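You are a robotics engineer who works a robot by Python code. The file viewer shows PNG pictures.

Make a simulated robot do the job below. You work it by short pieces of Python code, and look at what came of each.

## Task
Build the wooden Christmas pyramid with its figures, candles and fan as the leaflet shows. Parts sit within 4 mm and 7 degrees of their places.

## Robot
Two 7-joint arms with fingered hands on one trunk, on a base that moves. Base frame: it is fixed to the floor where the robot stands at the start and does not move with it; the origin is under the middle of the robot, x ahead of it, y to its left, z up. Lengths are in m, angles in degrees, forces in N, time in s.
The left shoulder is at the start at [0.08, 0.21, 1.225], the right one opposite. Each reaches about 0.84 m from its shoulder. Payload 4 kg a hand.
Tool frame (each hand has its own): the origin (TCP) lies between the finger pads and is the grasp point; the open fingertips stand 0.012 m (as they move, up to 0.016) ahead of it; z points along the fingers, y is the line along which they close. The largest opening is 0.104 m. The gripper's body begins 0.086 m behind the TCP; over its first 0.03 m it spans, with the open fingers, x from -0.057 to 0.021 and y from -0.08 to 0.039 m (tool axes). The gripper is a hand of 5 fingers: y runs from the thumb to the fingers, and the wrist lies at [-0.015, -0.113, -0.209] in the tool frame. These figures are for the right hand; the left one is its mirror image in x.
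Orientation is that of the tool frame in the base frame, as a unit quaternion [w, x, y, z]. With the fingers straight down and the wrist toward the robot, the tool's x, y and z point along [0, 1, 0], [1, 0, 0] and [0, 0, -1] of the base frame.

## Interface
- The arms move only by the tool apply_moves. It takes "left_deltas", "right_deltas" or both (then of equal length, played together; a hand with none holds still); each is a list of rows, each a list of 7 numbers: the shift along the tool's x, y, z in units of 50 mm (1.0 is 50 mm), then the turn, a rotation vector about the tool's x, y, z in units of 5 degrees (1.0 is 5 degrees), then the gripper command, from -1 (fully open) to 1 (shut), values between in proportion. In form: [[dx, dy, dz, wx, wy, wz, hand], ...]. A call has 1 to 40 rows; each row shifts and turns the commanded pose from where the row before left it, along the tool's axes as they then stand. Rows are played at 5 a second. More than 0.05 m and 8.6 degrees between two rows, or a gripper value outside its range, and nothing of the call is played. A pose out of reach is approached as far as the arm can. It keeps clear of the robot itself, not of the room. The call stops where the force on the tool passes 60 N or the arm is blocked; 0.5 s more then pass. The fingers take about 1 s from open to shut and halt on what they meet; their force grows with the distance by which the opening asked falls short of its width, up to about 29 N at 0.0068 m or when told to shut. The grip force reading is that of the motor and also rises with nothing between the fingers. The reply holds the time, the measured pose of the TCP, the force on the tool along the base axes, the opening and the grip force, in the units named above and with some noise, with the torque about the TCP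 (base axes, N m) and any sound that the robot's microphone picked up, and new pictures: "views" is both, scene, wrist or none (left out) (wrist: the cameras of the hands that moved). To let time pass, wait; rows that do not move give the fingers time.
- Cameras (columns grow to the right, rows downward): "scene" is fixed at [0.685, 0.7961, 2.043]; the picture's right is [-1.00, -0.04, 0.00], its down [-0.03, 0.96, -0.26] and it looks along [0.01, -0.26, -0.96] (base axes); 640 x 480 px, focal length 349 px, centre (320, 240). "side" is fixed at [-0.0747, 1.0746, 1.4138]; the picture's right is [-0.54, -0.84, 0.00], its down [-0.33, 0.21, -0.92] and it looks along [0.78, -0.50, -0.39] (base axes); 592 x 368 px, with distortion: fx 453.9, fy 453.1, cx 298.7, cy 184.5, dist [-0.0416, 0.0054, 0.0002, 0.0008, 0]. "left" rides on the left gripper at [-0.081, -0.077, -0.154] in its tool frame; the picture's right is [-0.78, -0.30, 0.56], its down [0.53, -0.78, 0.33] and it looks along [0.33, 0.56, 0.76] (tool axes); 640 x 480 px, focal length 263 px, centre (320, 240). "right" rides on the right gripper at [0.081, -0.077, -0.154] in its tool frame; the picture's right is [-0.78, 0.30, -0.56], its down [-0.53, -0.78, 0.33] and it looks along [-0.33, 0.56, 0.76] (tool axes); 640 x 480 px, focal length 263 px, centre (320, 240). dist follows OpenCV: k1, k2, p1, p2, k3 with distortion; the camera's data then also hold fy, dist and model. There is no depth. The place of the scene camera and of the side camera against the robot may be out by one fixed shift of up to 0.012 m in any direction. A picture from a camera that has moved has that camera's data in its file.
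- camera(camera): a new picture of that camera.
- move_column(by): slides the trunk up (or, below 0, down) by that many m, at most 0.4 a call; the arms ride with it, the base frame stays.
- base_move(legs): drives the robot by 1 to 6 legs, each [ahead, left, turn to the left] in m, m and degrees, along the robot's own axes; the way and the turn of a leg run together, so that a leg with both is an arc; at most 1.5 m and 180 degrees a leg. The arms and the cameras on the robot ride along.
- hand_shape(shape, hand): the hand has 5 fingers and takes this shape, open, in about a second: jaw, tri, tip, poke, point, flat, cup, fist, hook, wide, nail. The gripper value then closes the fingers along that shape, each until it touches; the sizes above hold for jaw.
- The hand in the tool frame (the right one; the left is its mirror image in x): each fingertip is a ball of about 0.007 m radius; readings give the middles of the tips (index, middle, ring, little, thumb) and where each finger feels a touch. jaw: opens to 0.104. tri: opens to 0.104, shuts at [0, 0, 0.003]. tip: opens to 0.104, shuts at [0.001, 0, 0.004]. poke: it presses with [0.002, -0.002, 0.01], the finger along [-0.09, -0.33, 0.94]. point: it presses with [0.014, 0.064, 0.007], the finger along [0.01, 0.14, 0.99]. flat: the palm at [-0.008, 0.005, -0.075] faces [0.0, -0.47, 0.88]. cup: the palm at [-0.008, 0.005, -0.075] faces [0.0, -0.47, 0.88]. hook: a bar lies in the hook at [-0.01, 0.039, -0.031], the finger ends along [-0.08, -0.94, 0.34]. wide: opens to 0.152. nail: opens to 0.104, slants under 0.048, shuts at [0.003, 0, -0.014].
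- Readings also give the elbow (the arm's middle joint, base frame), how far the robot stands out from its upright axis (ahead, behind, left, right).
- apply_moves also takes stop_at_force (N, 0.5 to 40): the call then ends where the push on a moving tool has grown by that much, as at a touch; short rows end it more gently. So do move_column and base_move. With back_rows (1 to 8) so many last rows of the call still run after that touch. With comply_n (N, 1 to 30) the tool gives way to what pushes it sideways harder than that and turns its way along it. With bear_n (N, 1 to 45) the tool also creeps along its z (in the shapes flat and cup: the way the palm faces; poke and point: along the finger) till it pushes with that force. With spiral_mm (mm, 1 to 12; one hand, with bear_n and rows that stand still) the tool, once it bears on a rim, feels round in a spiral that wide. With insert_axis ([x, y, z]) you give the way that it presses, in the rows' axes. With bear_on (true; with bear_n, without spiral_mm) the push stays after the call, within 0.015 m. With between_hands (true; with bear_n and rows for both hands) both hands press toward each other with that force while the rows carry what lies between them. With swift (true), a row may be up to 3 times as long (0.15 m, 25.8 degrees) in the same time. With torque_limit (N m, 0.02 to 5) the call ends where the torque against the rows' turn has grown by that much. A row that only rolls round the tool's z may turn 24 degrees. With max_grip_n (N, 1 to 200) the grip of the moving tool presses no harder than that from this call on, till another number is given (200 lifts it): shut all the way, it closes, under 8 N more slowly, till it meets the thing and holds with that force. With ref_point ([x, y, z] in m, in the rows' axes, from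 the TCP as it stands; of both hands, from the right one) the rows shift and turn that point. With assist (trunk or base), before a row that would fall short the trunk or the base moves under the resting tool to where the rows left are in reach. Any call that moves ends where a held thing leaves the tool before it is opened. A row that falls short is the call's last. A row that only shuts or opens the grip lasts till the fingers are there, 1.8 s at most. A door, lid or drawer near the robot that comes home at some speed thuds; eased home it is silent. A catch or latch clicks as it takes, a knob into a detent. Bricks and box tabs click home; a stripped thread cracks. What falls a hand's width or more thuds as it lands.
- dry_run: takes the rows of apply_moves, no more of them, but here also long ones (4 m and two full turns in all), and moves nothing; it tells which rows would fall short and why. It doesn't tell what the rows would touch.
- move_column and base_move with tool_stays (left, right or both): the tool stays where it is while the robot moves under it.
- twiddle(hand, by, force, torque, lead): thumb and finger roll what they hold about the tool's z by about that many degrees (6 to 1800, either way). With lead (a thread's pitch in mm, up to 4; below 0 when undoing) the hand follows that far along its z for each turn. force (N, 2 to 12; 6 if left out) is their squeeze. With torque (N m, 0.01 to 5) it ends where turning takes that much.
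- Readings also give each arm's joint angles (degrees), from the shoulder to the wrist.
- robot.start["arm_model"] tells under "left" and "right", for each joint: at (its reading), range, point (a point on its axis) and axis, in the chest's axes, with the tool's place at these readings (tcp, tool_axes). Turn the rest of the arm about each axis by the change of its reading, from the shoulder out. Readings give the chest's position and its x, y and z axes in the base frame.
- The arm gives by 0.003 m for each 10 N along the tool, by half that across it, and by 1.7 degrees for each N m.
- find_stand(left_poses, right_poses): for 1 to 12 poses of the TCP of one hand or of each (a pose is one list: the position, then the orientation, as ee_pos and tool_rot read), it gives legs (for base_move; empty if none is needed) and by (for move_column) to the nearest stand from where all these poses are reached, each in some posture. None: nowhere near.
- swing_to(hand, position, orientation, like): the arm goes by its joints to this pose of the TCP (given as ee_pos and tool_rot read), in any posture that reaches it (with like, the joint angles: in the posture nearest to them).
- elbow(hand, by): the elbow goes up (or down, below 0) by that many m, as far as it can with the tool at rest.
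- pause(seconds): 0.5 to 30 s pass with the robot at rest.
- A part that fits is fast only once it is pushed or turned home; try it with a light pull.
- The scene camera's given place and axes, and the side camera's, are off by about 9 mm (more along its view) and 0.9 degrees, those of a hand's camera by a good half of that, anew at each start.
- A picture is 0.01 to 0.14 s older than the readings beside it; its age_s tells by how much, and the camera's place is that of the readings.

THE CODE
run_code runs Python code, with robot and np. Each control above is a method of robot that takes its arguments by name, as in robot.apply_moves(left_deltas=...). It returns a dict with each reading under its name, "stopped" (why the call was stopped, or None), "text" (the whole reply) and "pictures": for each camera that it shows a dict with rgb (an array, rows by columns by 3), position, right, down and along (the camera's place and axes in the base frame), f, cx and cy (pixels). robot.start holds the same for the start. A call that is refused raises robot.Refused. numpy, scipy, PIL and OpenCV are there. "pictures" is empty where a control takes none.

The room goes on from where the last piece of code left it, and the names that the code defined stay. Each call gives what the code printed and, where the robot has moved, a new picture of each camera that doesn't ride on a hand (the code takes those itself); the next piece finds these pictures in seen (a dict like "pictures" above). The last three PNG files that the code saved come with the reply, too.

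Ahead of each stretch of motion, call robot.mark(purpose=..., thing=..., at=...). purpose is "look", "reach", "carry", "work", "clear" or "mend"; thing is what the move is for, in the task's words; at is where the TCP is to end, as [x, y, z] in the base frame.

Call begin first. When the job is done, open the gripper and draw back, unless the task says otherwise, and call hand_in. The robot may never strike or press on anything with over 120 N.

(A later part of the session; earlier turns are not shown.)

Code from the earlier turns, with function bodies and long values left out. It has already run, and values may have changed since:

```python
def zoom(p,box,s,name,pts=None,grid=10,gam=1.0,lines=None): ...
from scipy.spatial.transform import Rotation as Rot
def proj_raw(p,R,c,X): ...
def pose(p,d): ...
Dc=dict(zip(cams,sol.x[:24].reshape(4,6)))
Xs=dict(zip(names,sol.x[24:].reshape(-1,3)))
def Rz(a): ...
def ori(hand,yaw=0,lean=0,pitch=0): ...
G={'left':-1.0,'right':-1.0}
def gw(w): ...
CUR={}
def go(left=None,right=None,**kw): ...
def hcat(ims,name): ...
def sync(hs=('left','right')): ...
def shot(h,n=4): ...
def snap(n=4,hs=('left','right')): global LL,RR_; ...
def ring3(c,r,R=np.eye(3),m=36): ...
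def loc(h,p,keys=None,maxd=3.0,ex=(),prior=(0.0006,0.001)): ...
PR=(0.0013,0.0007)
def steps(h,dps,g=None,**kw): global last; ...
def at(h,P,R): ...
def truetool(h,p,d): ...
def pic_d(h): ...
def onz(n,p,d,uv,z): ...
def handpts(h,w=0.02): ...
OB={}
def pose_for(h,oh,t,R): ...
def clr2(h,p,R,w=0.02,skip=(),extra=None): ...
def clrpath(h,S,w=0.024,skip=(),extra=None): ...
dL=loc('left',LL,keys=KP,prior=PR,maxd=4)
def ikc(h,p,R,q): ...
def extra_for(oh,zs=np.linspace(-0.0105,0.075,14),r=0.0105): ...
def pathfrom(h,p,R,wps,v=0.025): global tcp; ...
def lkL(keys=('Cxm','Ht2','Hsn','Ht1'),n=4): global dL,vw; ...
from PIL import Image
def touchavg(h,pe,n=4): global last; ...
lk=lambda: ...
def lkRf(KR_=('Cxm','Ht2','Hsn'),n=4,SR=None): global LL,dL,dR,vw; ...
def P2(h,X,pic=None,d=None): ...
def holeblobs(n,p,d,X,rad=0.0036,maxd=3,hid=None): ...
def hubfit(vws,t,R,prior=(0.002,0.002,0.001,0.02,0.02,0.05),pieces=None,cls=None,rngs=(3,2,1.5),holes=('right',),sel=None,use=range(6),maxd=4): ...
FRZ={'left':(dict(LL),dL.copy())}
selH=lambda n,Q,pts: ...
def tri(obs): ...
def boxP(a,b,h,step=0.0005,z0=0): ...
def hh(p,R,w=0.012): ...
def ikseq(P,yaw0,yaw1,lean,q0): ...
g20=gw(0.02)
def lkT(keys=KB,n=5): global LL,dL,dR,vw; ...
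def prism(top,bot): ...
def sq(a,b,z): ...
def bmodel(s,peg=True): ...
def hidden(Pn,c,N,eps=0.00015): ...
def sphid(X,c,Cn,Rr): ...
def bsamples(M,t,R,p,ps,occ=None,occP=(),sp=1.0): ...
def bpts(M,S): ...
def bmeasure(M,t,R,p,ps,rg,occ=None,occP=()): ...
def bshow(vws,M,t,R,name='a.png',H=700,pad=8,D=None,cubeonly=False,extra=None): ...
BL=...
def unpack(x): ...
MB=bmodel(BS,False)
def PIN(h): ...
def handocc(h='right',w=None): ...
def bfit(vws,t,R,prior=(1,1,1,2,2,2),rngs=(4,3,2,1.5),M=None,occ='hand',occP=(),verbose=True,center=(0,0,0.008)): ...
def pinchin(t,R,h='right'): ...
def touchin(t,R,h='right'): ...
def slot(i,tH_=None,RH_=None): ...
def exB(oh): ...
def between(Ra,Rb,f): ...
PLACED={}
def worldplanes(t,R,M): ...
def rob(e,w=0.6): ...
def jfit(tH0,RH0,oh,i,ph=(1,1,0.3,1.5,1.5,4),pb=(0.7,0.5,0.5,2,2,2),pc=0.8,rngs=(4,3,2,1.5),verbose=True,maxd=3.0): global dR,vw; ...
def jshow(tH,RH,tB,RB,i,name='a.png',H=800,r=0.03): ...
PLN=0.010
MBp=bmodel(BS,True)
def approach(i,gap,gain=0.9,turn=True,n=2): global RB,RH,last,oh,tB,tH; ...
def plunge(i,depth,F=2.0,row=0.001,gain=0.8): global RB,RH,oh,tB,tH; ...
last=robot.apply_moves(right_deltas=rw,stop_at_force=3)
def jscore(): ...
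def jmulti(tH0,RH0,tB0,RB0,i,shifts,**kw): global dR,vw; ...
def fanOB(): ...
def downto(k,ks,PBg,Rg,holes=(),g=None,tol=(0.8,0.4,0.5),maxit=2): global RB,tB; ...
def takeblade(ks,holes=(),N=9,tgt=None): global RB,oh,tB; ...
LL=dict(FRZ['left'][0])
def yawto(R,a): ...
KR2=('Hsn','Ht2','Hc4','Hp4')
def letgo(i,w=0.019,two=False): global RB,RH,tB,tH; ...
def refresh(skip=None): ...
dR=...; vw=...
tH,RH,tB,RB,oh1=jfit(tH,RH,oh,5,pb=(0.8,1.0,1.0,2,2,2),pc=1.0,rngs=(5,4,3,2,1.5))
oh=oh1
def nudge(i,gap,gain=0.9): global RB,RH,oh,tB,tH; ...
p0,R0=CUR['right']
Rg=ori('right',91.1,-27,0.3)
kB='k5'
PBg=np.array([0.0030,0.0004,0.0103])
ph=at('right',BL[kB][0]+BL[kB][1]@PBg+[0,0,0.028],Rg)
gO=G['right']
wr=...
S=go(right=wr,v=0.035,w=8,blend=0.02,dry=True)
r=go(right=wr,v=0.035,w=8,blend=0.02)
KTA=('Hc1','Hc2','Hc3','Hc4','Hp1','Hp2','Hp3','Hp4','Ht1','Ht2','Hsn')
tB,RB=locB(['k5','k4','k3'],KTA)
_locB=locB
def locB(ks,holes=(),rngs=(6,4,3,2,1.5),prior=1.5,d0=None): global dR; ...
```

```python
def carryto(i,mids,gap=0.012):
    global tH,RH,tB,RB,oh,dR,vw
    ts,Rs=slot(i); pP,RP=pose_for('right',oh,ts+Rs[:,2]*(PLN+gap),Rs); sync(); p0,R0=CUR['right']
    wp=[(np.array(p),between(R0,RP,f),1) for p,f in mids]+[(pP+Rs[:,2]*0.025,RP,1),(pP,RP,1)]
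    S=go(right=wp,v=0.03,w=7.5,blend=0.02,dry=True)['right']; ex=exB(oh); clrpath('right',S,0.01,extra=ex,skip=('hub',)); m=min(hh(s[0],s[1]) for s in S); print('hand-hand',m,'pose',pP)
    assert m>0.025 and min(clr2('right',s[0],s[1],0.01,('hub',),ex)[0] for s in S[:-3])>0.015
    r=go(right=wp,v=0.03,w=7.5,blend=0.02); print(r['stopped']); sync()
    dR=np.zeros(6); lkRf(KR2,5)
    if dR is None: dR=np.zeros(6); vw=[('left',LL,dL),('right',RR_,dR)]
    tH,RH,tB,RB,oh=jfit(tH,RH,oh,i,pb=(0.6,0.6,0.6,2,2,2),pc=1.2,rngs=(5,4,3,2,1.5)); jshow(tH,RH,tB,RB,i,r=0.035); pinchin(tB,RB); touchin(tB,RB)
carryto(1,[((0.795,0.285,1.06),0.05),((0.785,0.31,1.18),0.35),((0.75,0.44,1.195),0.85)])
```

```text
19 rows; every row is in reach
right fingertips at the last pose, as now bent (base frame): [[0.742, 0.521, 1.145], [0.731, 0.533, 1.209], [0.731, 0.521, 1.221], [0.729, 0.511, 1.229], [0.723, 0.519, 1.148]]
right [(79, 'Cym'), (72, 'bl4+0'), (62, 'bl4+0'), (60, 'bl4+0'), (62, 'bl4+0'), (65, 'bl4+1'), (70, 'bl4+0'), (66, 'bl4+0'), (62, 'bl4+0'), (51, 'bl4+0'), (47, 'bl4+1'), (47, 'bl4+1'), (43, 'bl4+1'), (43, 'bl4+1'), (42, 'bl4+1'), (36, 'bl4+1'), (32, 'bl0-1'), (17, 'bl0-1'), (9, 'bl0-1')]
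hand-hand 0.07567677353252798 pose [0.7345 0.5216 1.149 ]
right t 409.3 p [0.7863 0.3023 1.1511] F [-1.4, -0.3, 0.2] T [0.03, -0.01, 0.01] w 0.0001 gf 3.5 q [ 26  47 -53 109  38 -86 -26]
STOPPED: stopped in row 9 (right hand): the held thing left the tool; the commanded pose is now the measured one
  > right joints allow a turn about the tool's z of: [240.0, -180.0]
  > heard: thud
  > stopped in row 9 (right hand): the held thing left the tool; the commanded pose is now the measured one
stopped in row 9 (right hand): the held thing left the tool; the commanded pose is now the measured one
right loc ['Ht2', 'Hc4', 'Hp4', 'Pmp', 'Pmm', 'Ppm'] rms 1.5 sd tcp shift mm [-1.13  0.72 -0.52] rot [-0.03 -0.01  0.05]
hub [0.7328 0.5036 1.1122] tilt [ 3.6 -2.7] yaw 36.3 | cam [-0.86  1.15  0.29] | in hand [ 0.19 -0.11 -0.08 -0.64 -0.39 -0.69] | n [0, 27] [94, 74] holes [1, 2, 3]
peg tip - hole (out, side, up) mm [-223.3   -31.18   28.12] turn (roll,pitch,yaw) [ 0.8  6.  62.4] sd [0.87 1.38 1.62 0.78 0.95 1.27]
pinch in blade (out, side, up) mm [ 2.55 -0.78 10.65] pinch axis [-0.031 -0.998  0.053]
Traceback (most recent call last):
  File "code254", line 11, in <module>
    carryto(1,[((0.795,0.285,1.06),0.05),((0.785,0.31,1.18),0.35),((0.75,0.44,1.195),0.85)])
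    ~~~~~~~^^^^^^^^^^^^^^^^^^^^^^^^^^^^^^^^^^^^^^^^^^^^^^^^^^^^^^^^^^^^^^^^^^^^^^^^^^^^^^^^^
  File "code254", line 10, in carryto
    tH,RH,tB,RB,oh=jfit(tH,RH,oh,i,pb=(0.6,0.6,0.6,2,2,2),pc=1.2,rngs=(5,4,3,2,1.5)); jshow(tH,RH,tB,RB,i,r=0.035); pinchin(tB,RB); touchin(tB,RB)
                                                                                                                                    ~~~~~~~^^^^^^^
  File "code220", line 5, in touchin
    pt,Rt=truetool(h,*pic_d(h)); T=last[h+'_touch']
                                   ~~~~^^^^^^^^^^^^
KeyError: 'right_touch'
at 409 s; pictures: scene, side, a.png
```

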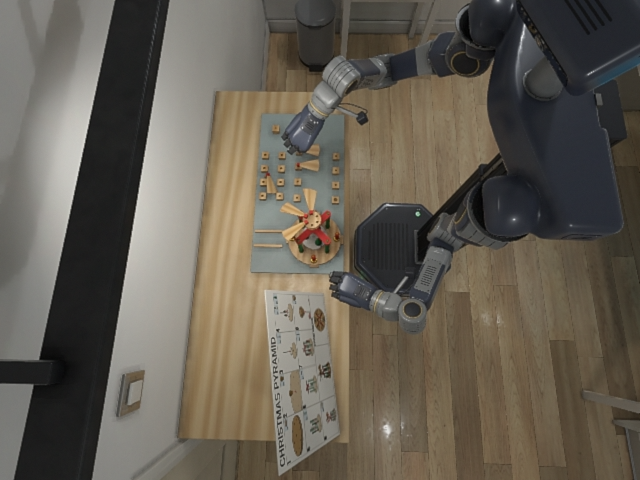

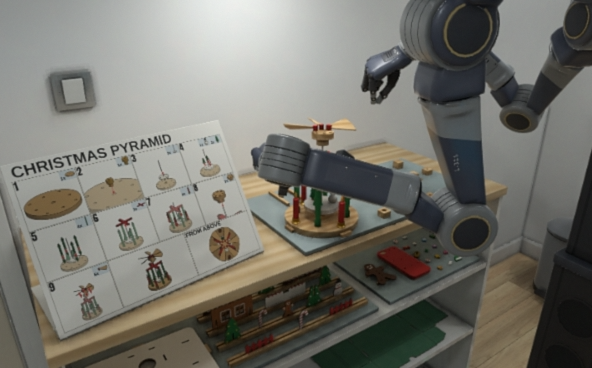

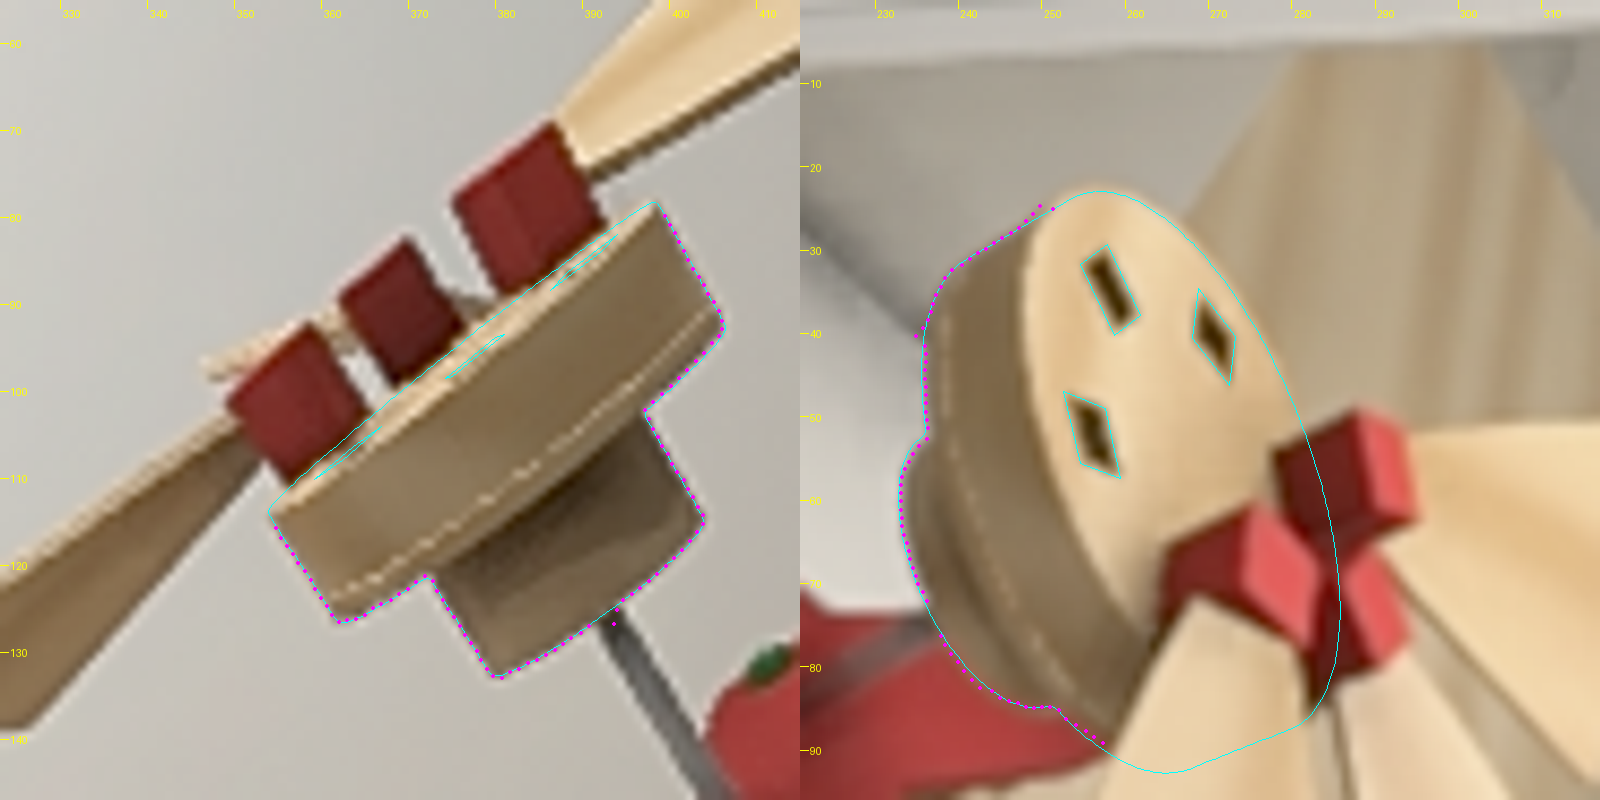

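```python
lkRf(('Ht2','Hc4','Hp4','Hc1','Hc2','Hp1','Hp2','Hsn'),5); dropPic=(dict(RR_),dR.copy())
Image.fromarray(np.clip(RR_['rgb'],0,255).astype(np.uint8)).resize((1280,960),Image.LANCZOS).save('b.png')
c=P2('right',[0.9,0.3,0.9]).astype(int); print(c); c2=P2('left',[0.9,0.3,0.9]).astype(int)
hcat([zoom(RR_,(c[0]-55,c[1]-55,c[0]+55,c[1]+55),8,None,gam=0.8),zoom(LL,(c2[0]-45,c2[1]-45,c2[0]+45,c2[1]+45),9.7,None,gam=0.8)],'a.png')
sc=shot('scene',4); zoom(sc,(245,145,305,215),14,'c.png',gam=0.8)
```

```text
right loc ['Ht2', 'Hc4', 'Hp4', 'Hc1', 'Hc2', 'Hp1', 'Hp2', 'Pmp', 'Pmm', 'Ppm'] rms 1.5 sd tcp shift mm [-1.16  0.68 -0.35] rot [-0.04 -0.01  0.04]
[225 299]
Traceback (most recent call last):
  File "code255", line 5, in <module>
    sc=shot('scene',4); zoom(sc,(245,145,305,215),14,'c.png',gam=0.8)
  File "code22", line 5, in shot
    p,_=avg(h,n); return repose(h,p,last[h+'_ee_pos'],last[h+'_tool_rot'])
                                    ~~~~^^^^^^^^^^^^^
KeyError: 'scene_ee_pos'
at 409 s; pictures: b.png, a.png
```

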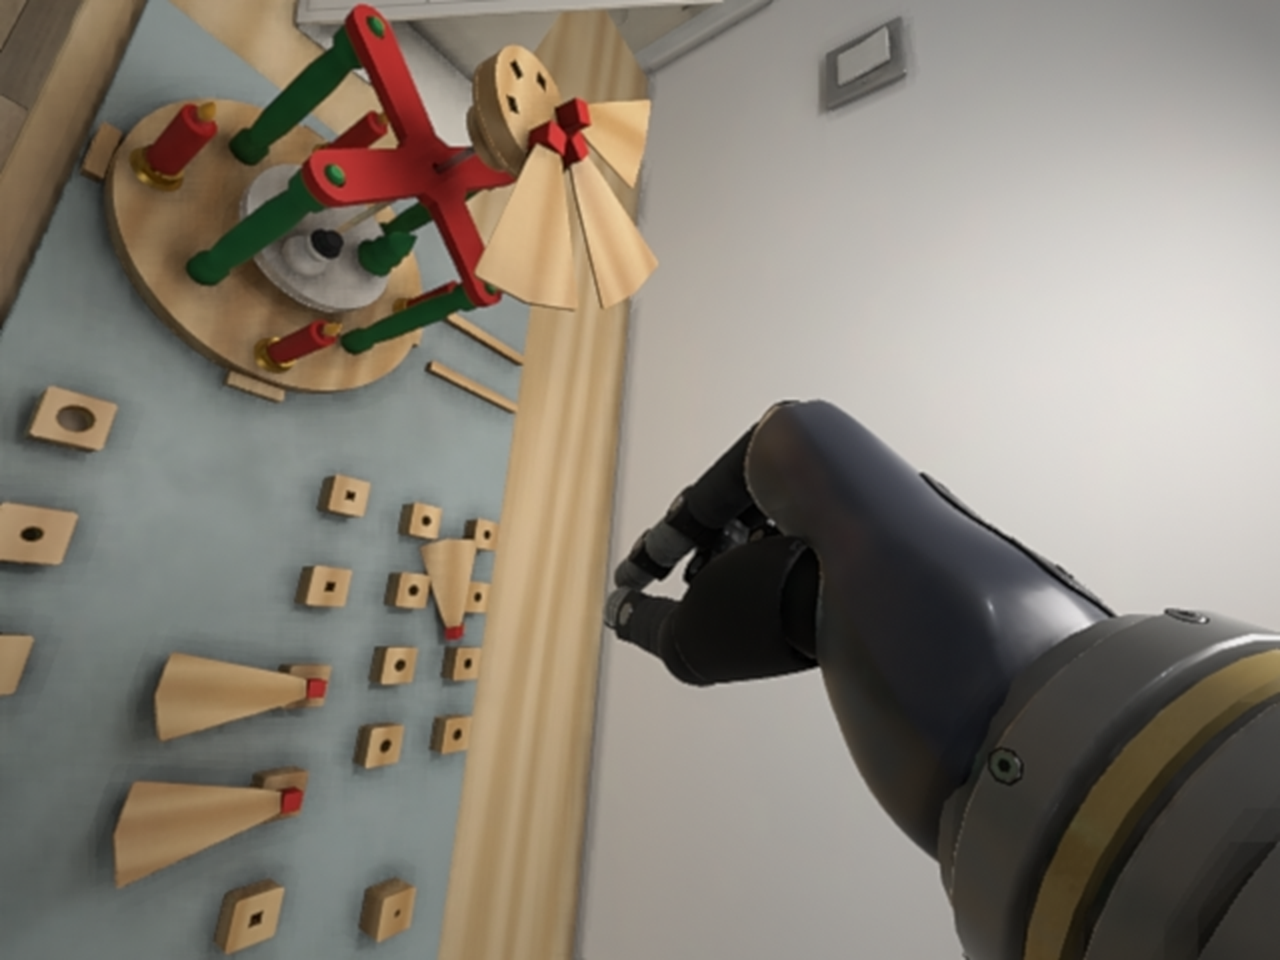

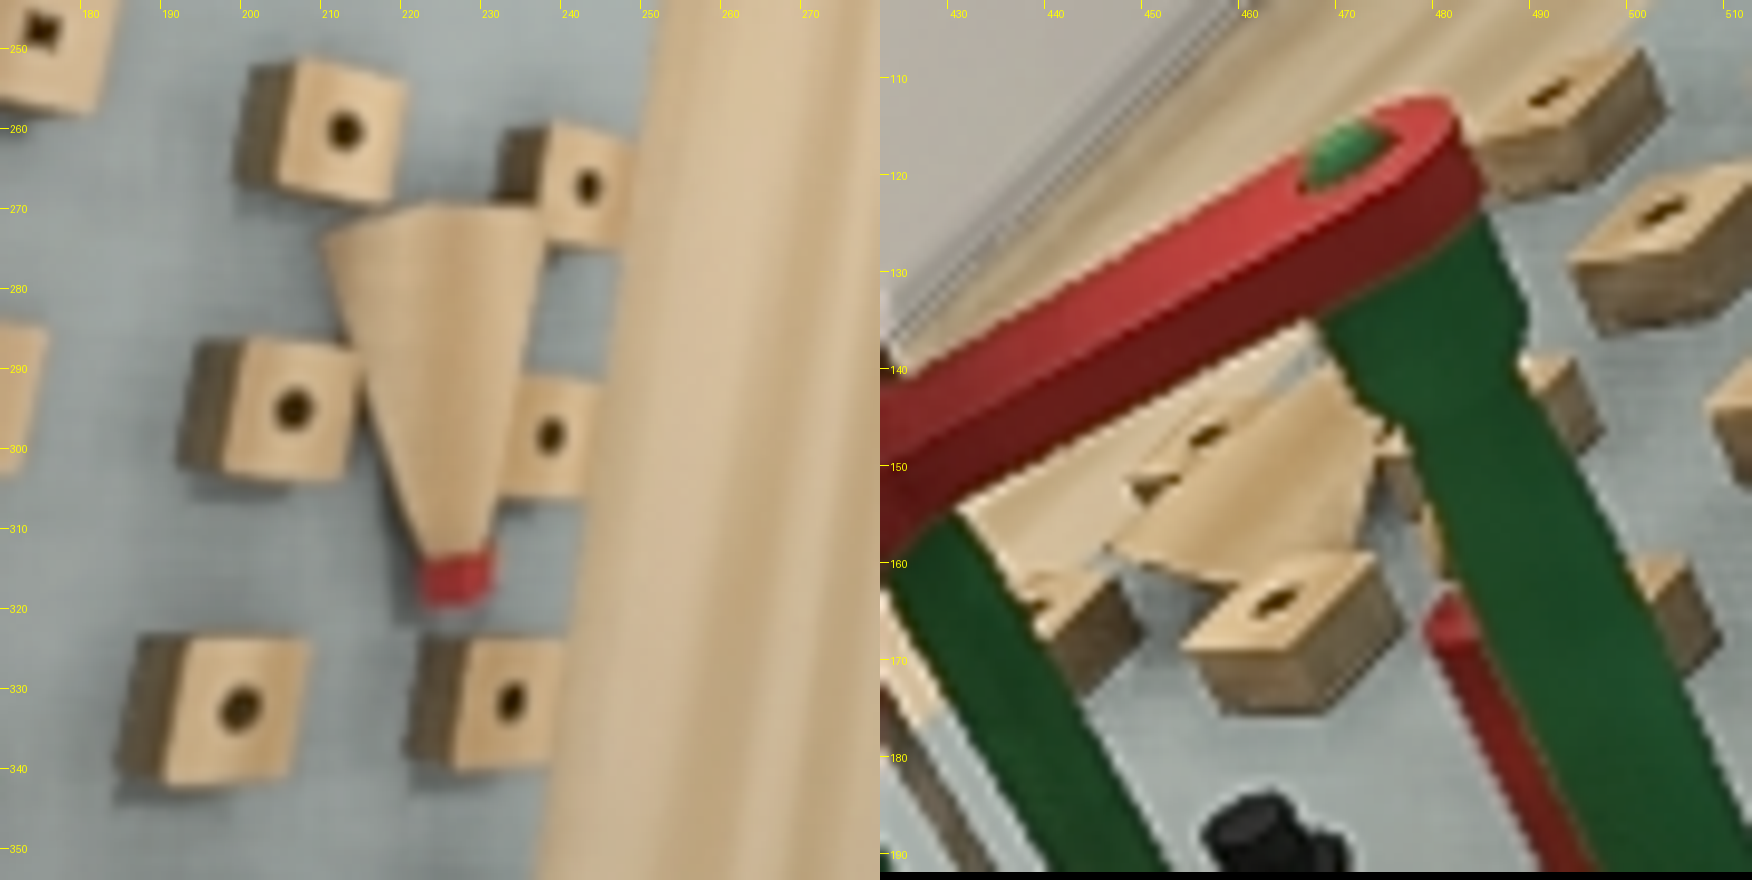

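```python
def bscore(vws,t,R,M):
    sc=0
    for (p,ps,S,tg) in bfit.D:
        if len(S): e=((proj_raw(p,*ps,t+bpts(M,S)@R.T)-tg)*S[:,4:6]).sum(1); sc+=(np.exp(-0.5*(e/0.35)**2)*np.where(S[:,0]==0,1.5,1)).sum()
    return sc
res=[]
for roll in (-60,-45,-30,-15,0,20,150,180):
    for zc in (0.903,0.909):
        cc=onz('right',RR_,dR,np.array([227,316.]),zc); tp=onz('right',RR_,dR,np.array([223,270.]),0.909); d=tp-cc; yaw=np.degrees(np.arctan2(d[1],d[0])); pit=-np.degrees(np.arcsin(d[2]/np.linalg.norm(d)))
        R=Rot.from_euler('ZYX',[yaw,pit,roll],degrees=True).as_matrix(); t=cc-R@[0,0,0.007]
        t,R=bfit(vw[1:],t,R,prior=(3,3,3,12,6,6),M=MBp,occ=None,verbose=False,rngs=(4,3,2,1.5,1.2)); res.append((bscore(vw[1:],t,R,MBp),t,R))
res.sort(key=lambda x:-x[0])
for s_,t,R in res[:8]: print('%.0f'%s_,t.round(4),Rot.from_matrix(R).as_euler('ZYX',degrees=True).round(1),'peg low',(t+MBp[2][0]@R.T)[:,2].min().round(4),'cube low',(t+MBp[0][0]@R.T)[:,2].min().round(4))
_,tF,RF=res[0]; bshow(vw,MBp,tF,RF,pad=12)
```

```text
55 [0.9101 0.2783 0.8998] [108.3  -3.4 -59.7] peg low 0.8923 cube low 0.8954
55 [0.9069 0.2776 0.9035] [106.8  -1.5 -56.5] peg low 0.8957 cube low 0.8994
55 [0.9071 0.2776 0.9035] [106.5  -1.1 -57.8] peg low 0.8959 cube low 0.8994
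54 [0.9068 0.2777 0.9034] [107.2  -2.  -55.4] peg low 0.8954 cube low 0.8993
54 [0.9098 0.2784 0.8999] [108.9  -4.1 -57.8] peg low 0.8921 cube low 0.8955
54 [0.9097 0.2784 0.8999] [109.   -4.1 -56.7] peg low 0.892 cube low 0.8956
46 [0.8951 0.2744 0.9119] [103.6   3.6 123.7] peg low 0.9095 cube low 0.9007
40 [0.8987 0.2758 0.9148] [108.6   4.1 163.9] peg low 0.9139 cube low 0.9011
at 409 s; pictures: a.png
```

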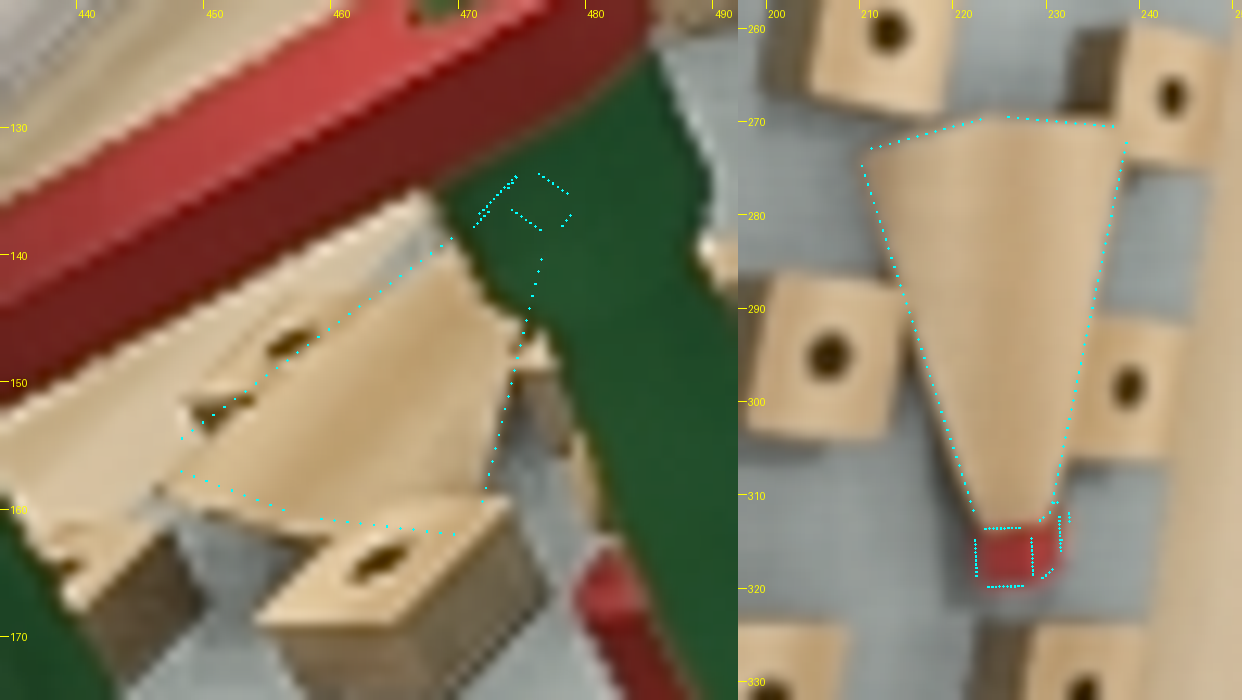

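```python
def caps(keys):
    C=[];Rr=[]
    for k in keys:
        a,b,r=OB[k]; n=int(np.linalg.norm(b-a)/0.003)+2; C+=list(a+np.linspace(0,1,n)[:,None]*(b-a)); Rr+=[r+0.001]*n
    return np.array(C),np.array(Rr)
occS=caps(['Pmm','crossA','crossB','Cym','Ppm'])
BLK={k:(np.r_[Xs[k][:2],0.8919],Rz(1.1)) for k in ['Hc1','Hc2','Hc3','Hc4','Hp1','Hp2','Hp3','Hp4']}
for uv in [(207.5,251.2),(221,254.3),(218.3,269.3),(204.6,267.5),(201,286.3),(212.5,304),(197.6,303.3),(232,306.5),(243,306.3),(235,291)]: print(uv,onz('right',RR_,dR,np.array(uv,float),0.9076).round(4))
print({k:Xs[k][:2].round(4) for k in BLK})
blkM=[prism(sq(0.026,0.026,0.0157),sq(0.026,0.026,0))]
occB=sum([worldplanes(*BLK[k],blkM) for k in ['Hc4']],[])
res=[]
for roll in (-55,-45,-35,-25,-15,150,170):
    for zc in (0.903,0.909):
        cc=onz('right',RR_,dR,np.array([227,316.]),zc); tp=onz('right',RR_,dR,np.array([223,270.]),0.907); d=tp-cc; yaw=np.degrees(np.arctan2(d[1],d[0])); pit=-np.degrees(np.arcsin(d[2]/np.linalg.norm(d)))
        R=Rot.from_euler('ZYX',[yaw,pit,roll],degrees=True).as_matrix(); t=cc-R@[0,0,0.007]
        t,R=bfit(vw,t,R,prior=(3,3,3,8,6,6),M=MBp,occ=occS,occP=occB,verbose=False,rngs=(4,3,2,1.5,1.2)); res.append((bscore(vw,t,R,MBp),t,R))
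res.sort(key=lambda x:-x[0])
for s_,t,R in res[:8]: print('%.0f'%s_,t.round(4),Rot.from_matrix(R).as_euler('ZYX',degrees=True).round(1),'peg low',(t+MBp[2][0]@R.T)[:,2].min().round(4),'cube low',(t+MBp[0][0]@R.T)[:,2].min().round(4))
_,tF,RF=res[0]; bshow(vw,MBp,tF,RF,pad=12); print((tF+MBp[1][0]@RF.T).round(4))
```

```text
(207.5, 251.2) [0.8457 0.3665 0.9076]
(221, 254.3) [0.8696 0.3675 0.9076]
(218.3, 269.3) [0.8699 0.3438 0.9076]
(204.6, 267.5) [0.8464 0.3419 0.9076]
(201, 286.3) [0.8469 0.3145 0.9076]
(212.5, 304) [0.8714 0.2916 0.9076]
(197.6, 303.3) [0.8471 0.2905 0.9076]
(232, 306.5) [0.9079 0.2907 0.9076]
(243, 306.3) [0.9303 0.2928 0.9076]
(235, 291) [0.9086 0.3154 0.9076]
{'Hc1': array([0.8614, 0.1992]), 'Hc2': array([0.8603, 0.251 ]), 'Hc3': array([0.8593, 0.303 ]), 'Hc4': array([0.8582, 0.3549]), 'Hp1': array([0.9212, 0.2   ]), 'Hp2': array([0.9202, 0.252 ]), 'Hp3': array([0.9193, 0.3044]), 'Hp4': array([0.9181, 0.3562])}
68 [0.9103 0.2778 0.8991] [107.   -1.7 -55.4] peg low 0.8911 cube low 0.895
67 [0.9104 0.2778 0.8992] [106.8  -1.5 -57.2] peg low 0.8914 cube low 0.895
66 [0.9099 0.2778 0.8991] [106.9  -1.7 -53.5] peg low 0.8909 cube low 0.8951
62 [0.906  0.2766 0.9047] [103.7   2.6 -54.4] peg low 0.8966 cube low 0.9006
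62 [0.9095 0.2777 0.8991] [106.8  -1.7 -51.2] peg low 0.8907 cube low 0.8952
62 [0.9063 0.2766 0.9047] [103.6   2.8 -56.9] peg low 0.8969 cube low 0.9005
61 [0.9058 0.2765 0.9048] [103.7   2.7 -53.2] peg low 0.8965 cube low 0.9007
60 [0.9057 0.2765 0.9048] [103.7   2.8 -51.9] peg low 0.8964 cube low 0.9008
[[0.9069 0.2817 0.9074]
 [0.9017 0.3472 0.9168]
 [0.8822 0.3458 0.9068]
 [0.865  0.3366 0.8966]
 [0.8974 0.2789 0.9022]
 [0.9081 0.2821 0.9051]
 [0.9028 0.3476 0.9145]
 [0.8833 0.3463 0.9045]
 [0.8662 0.337  0.8943]
 [0.8986 0.2793 0.8999]]
at 409 s; pictures: a.png
```

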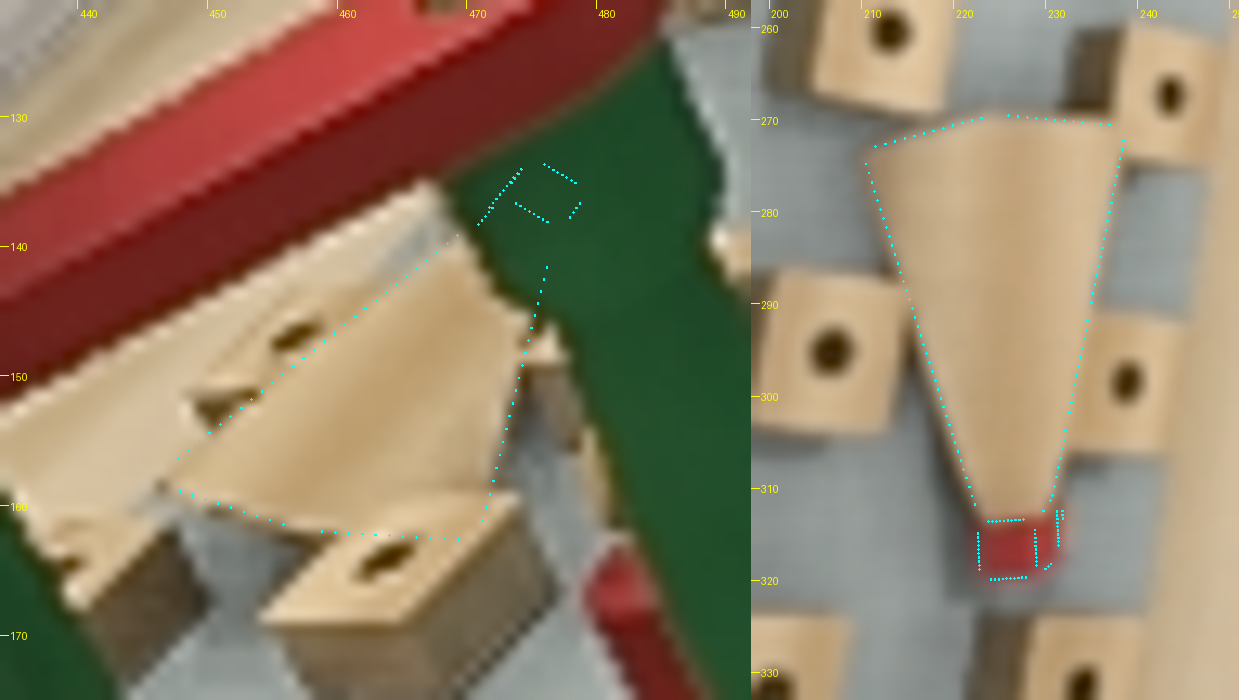

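```python
def blkclr(h,p,R,w,blocks=None):
    P,Rr=handpts(h,w); Q=p+P@R.T; out={}
    for k,(t,Rb) in BLK.items():
        q=(Q-t)@Rb-[0,0,0.00785]; d=np.linalg.norm(np.maximum(np.abs(q)-[0.012,0.012,0.00785],0),axis=1)-Rr; out[k]=(d.min(),P[d.argmin()].round(3).tolist())
    k=min(out,key=lambda k:out[k][0]); return round(out[k][0]*1000,1),k,out[k][1],round(((Q[:,2]-Rr).min()-0.8919)*1000,1)
wP=0.06; IDX=np.array([0.0002,0.0365,0.0037]); RpU=ori('right',0,0,17)
A0=np.array([0.9287,0.2834,0.8995]); A1=np.array([0.9005,0.2705,0.8995])
for f in (0,0.33,0.67,1):
    P=A0+(A1-A0)*f; p=P-RpU@IDX; print(blkclr('right',p,RpU,wP),clr2('right',p,RpU,wP))
ph=A0+[0,0,0.03]-RpU@IDX; sync(); p0,R0=CUR['right']
wr=[(np.array([0.84,0.27,1.06]),ori('right',25,-5,10),gw(0.04)),(ph+[0,0,0.03],RpU,gw(wP)),(ph,RpU,gw(wP))]
S=go(right=wr+[(A0-RpU@IDX,RpU,gw(wP))],v=0.035,w=8,blend=0.02,dry=True); clrpath('right',S['right'],wP)
```

```text
(np.float64(-0.2), 'Hp3', [0.002, 0.04, -0.002], np.float64(-0.8)) (np.float64(0.06504296291786667), 'bl5-1')
(np.float64(2.7), 'Hp3', [0.002, 0.044, -0.007], np.float64(-0.8)) (np.float64(0.0637563497316912), 'bl5-1')
(np.float64(3.7), 'Hp2', [0.001, 0.037, 0.004], np.float64(-0.8)) (np.float64(0.06356551330227111), 'bl5-1')
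(np.float64(0.2), 'Hp2', [0.002, 0.044, -0.007], np.float64(-0.8)) (np.float64(0.060713689892019564), 'bl4+1')
13 rows; every row is in reach
right fingertips at the last pose, as now bent (base frame): [[0.898, 0.284, 0.907], [0.904, 0.275, 0.958], [0.904, 0.259, 0.968], [0.905, 0.247, 0.974], [0.886, 0.283, 0.912]]
right [(69, 'bl4+1'), (75, 'bl4+1'), (85, 'bl4+1'), (96, 'bl4+1'), (108, 'bl4+1'), (107, 'bl4+1'), (94, 'bl4+1'), (77, 'bl4+1'), (68, 'bl4+1'), (73, 'bl4+1'), (77, 'bl5-1'), (66, 'bl5-1'), (65, 'bl5-1')]
at 409 s; pictures: scene, side
```

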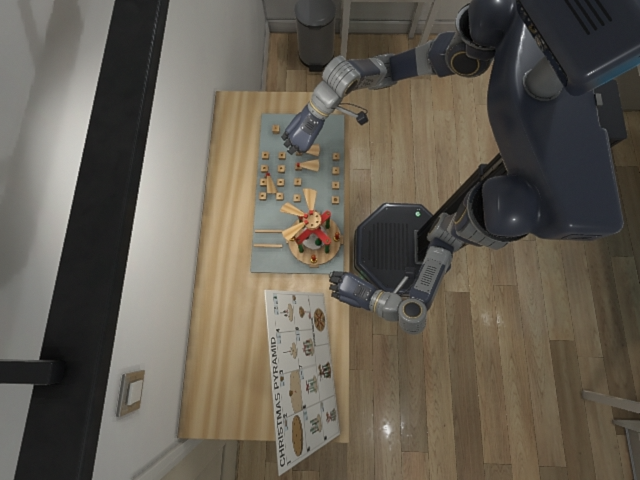

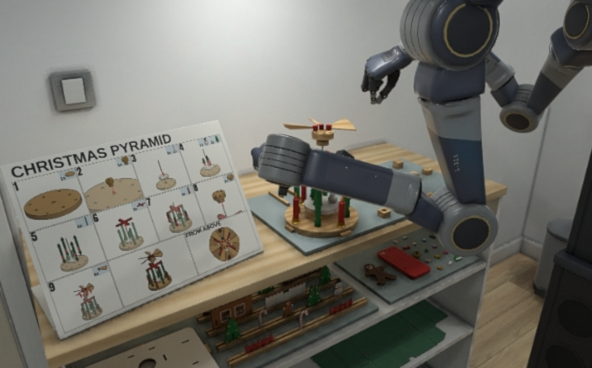

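```python
robot.mark(purpose='mend',thing='blade',at=(A0-RpU@IDX).round(4).tolist())
r=go(right=wr,v=0.035,w=8,blend=0.02); print(r['stopped'],r['right_fingertips']); sync()
KM=['Hc1','Hc2','Hc3','Hc4','Hp1','Hp2','Hp3','Hp4','Hsp']
def lkM(keys=KM,n=5):
    global dR,dL,vw,LL
    snap(n); rgb=LL['rgb']; LL=dict(FRZ['left'][0]); LL['rgb']=rgb; dL=FRZ['left'][1].copy()
    dR=np.zeros(6); occ=handocc(); c=pose(RR_,Dc['right'])[1]; hs=[k for k in keys if not sphid(Xs[k][None],c,occ[0],occ[1]+0.005)[0]]
    d=loc('right',RR_,keys=hs,prior=PR,maxd=4); dR=d if d is not None else dR; vw=[('left',LL,dL),('right',RR_,dR)]
lkM(); fallPic=(dict(RR_),dR.copy())
occ=handocc(); occA=(np.vstack([occS[0],occ[0]]),np.r_[occS[1],occ[1]]); occB=sum([worldplanes(*BLK[k],[prism(sq(0.024,0.024,0.0157),sq(0.024,0.024,0))]) for k in BLK],[])
vF=vw+[('right',*dropPic)]
tF,RF=bfit(vF[1:],tF,RF,prior=(2,2,2,6,3,3),M=MBp,occ=occ,occP=occB,rngs=(6,4,3,2,1.5)); bshow(vF[1:],MBp,tF,RF,pad=40,D=bfit.D)
print('peg low',(tF+MBp[2][0]@RF.T)[:,2].min().round(4),'vane low',(tF+MBp[1][0]@RF.T)[:,2].min().round(4))
```

```text
right t 412.2 p [0.8948 0.2849 0.9425] F [0.5, 0.0, 0.1] T [-0.02, -0.01, 0.02] w 0.0578 gf 0.1 q [  2  50 -42  49  21 -73  29]
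  > right joints allow a turn about the tool's z of: [50.0, -60.0]
None [[0.0003, 0.0376, 0.0038], [-0.0089, -0.0043, -0.0467], [-0.0254, -0.0066, -0.0564], [-0.0359, -0.0074, -0.0619], [0.0, -0.0367, 0.0029]]
right loc ['Hc3', 'Hc4', 'Hp2', 'Hp3', 'Hp4'] rms 0.25 tcp shift mm [ 0.25 -1.53 -2.01] rot [-0.    0.01  0.06]
blade t [0.9112 0.2778 0.8994] yaw/pitch/roll [107.19  -1.28 -61.03] dx [-0.25  0.03 -0.56 -5.67  0.04  0.45] sd [0.15 0.31 0.26 0.72 0.35 0.39] n [(51, 74, 17), (1, 32, 0)]
peg low 0.8921 vane low 0.8917
at 412 s; pictures: scene, side, a.png
```

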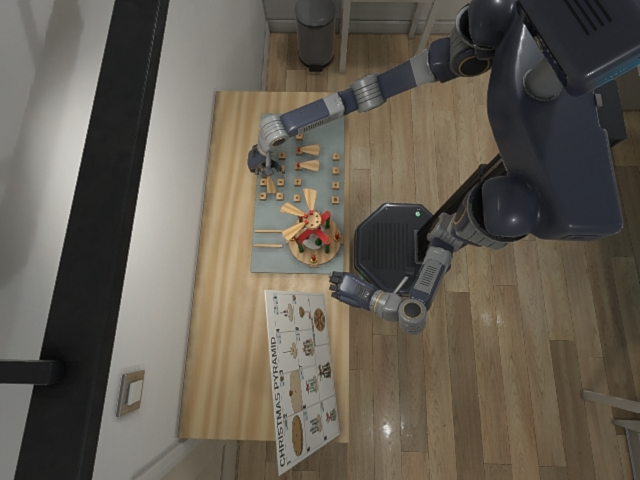

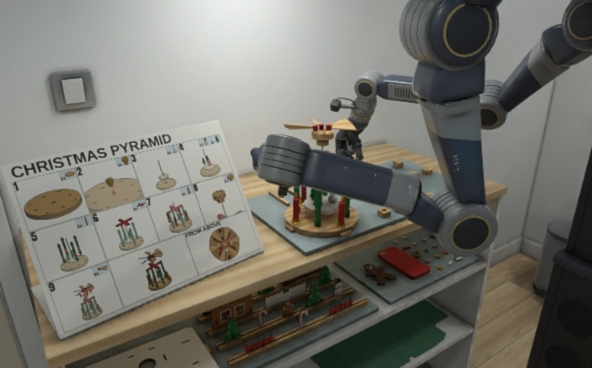

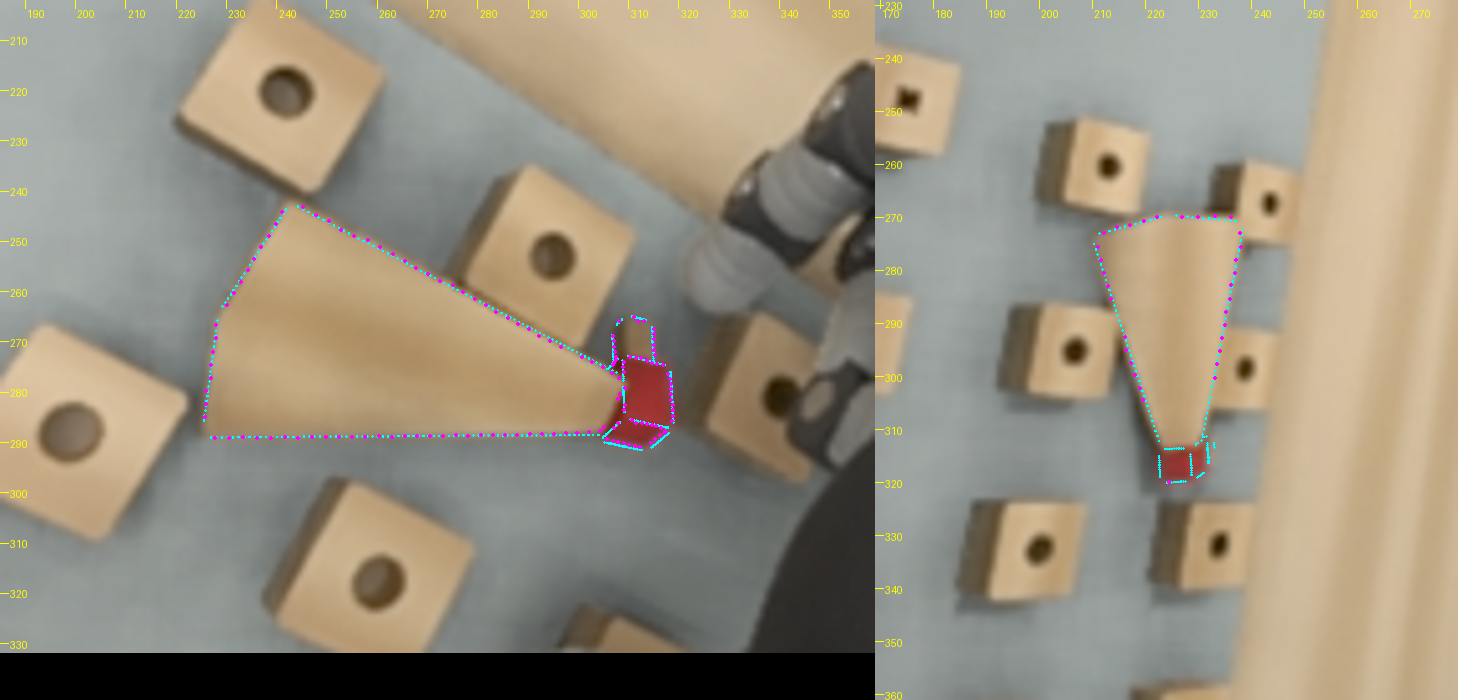

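```python
IDX=np.array([0.0002,0.0372,0.0038])
def idxpos(): pt,Rt=truetool('right',*pic_d('right')); return pt+Rt@IDX
A0=np.array([0.9300,0.2825,0.9003]); d=A0-idxpos(); print(d)
r=steps('right',[d*0.25,d*0.35,d*0.25,d*0.1,d*0.05],stop_at_force=3); lkM(); print('index at',idxpos().round(4),r.get('right_touch'))
tF,RF=bfit(vw[1:],tF,RF,prior=(1,1,1,3,2,2),M=MBp,occP=occB,rngs=(4,3,2,1.5)); bshow(vw[1:],MBp,tF,RF,pad=40,D=bfit.D,extra=[ring3(idxpos(),0.0065,np.eye(3))])
```

```text
[ 0.0006 -0.0011 -0.0255]
right t 414.0 p [0.8964 0.2835 0.9153] F [0.0, -0.3, -0.3] T [0.0, -0.03, -0.01] w 0.0578 gf 0.0 q [  2  49 -41  45  21 -69  28]
  > right joints allow a turn about the tool's z of: [50.0, -60.0]
right loc ['Hc3', 'Hc4', 'Hp3', 'Hp4'] rms 0.18 tcp shift mm [-0.55 -1.22  0.73] rot [-0.    0.    0.03]
index at [0.9303 0.2825 0.9014] None
blade t [0.9113 0.2778 0.8992] yaw/pitch/roll [107.26  -0.98 -60.94] dx [-0.08  0.06 -0.17  0.08  0.09  0.29] sd [0.22 0.37 0.26 0.78 0.4  0.57] n [(57, 80, 20)]
at 414 s; pictures: scene, side, a.png
```

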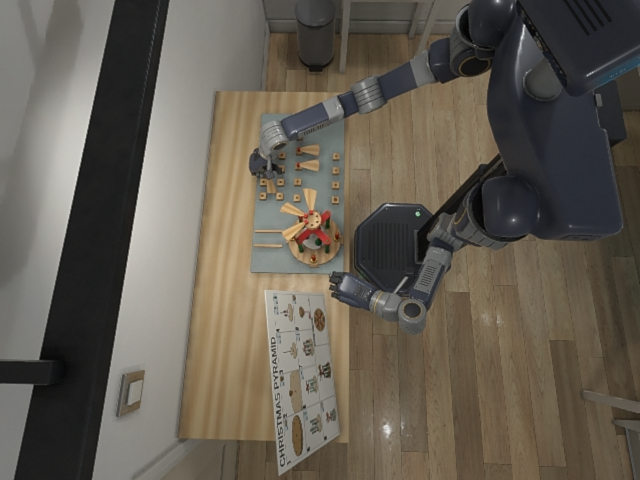

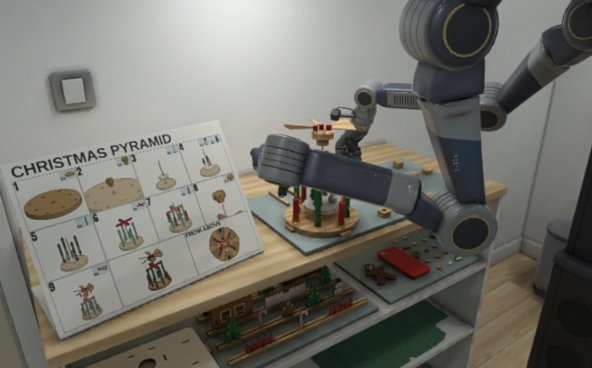

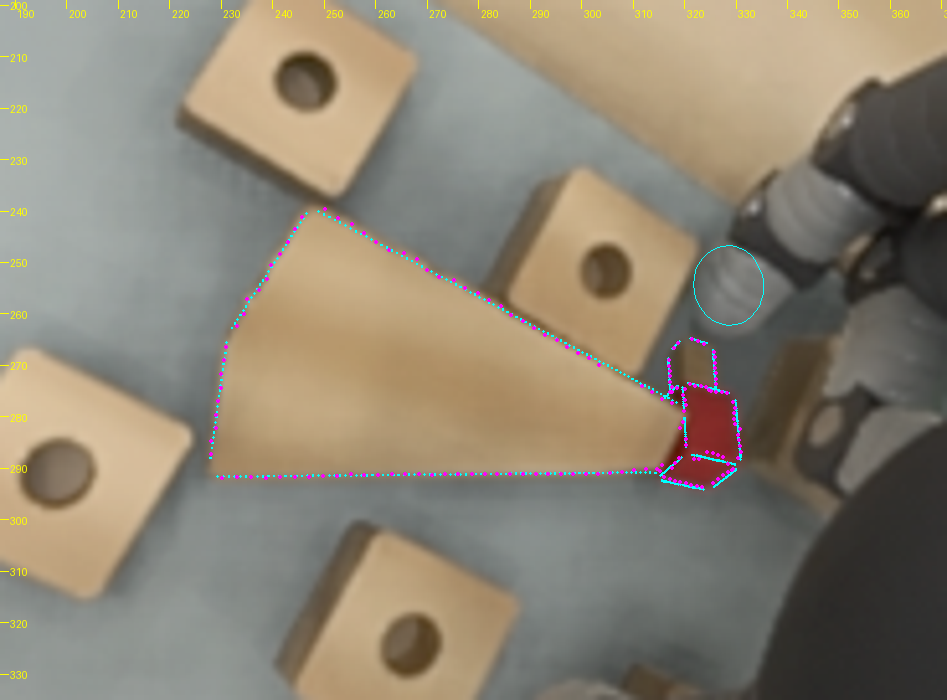

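```python
import inspect
print(CUR,G)
print(idxpos())
print(BLK)
print(PLACED.keys() if hasattr(PLACED,'keys') else PLACED)
```

```text
{'left': (array([0.6547, 0.6606, 1.0488]), array([[ 0.4129,  0.7891,  0.4547],
       [ 0.9108, -0.3557, -0.2097],
       [-0.0038,  0.5007, -0.8656]])), 'right': (array([0.8964, 0.2835, 0.9153]), array([[-0.0025,  0.9555, -0.2949],
       [ 1.    ,  0.0003, -0.0072],
       [-0.0068, -0.2949, -0.9555]]))} {'left': 0.5384615384615384, 'right': -0.15384615384615397}
[0.9303 0.2825 0.9014]
{'Hc1': (array([0.8614, 0.1992, 0.8919]), array([[ 0.9998, -0.0192,  0.    ],
       [ 0.0192,  0.9998,  0.    ],
       [ 0.    ,  0.    ,  1.    ]])), 'Hc2': (array([0.8603, 0.251 , 0.8919]), array([[ 0.9998, -0.0192,  0.    ],
       [ 0.0192,  0.9998,  0.    ],
       [ 0.    ,  0.    ,  1.    ]])), 'Hc3': (array([0.8593, 0.303 , 0.8919]), array([[ 0.9998, -0.0192,  0.    ],
       [ 0.0192,  0.9998,  0.    ],
       [ 0.    ,  0.    ,  1.    ]])), 'Hc4': (array([0.8582, 0.3549, 0.8919]), array([[ 0.9998, -0.0192,  0.    ],
       [ 0.0192,  0.9998,  0.    ],
       [ 0.    ,  0.    ,  1.    ]])), 'Hp1': (array([0.9212, 0.2   , 0.8919]), array([[ 0.9998, -0.0192,  0.    ],
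       [ 0.0192,  0.9998,  0.    ],
       [ 0.    ,  0.    ,  1.    ]])), 'Hp2': (array([0.9202, 0.252 , 0.8919]), array([[ 0.9998, -0.0192,  0.    ],
       [ 0.0192,  0.9998,  0.    ],
       [ 0.    ,  0.    ,  1.    ]])), 'Hp3': (array([0.9193, 0.3044, 0.8919]), array([[ 0.9998, -0.0192,  0.    ],
       [ 0.0192,  0.9998,  0.    ],
       [ 0.    ,  0.    ,  1.    ]])), 'Hp4': (array([0.9181, 0.3562, 0.8919]), array([[ 0.9998, -0.0192,  0.    ],
       [ 0.0192,  0.9998,  0.    ],
       [ 0.    ,  0.    ,  1.    ]]))}
dict_keys([4, 0, 5])
at 414 s; pictures: none, as the robot has not moved
```

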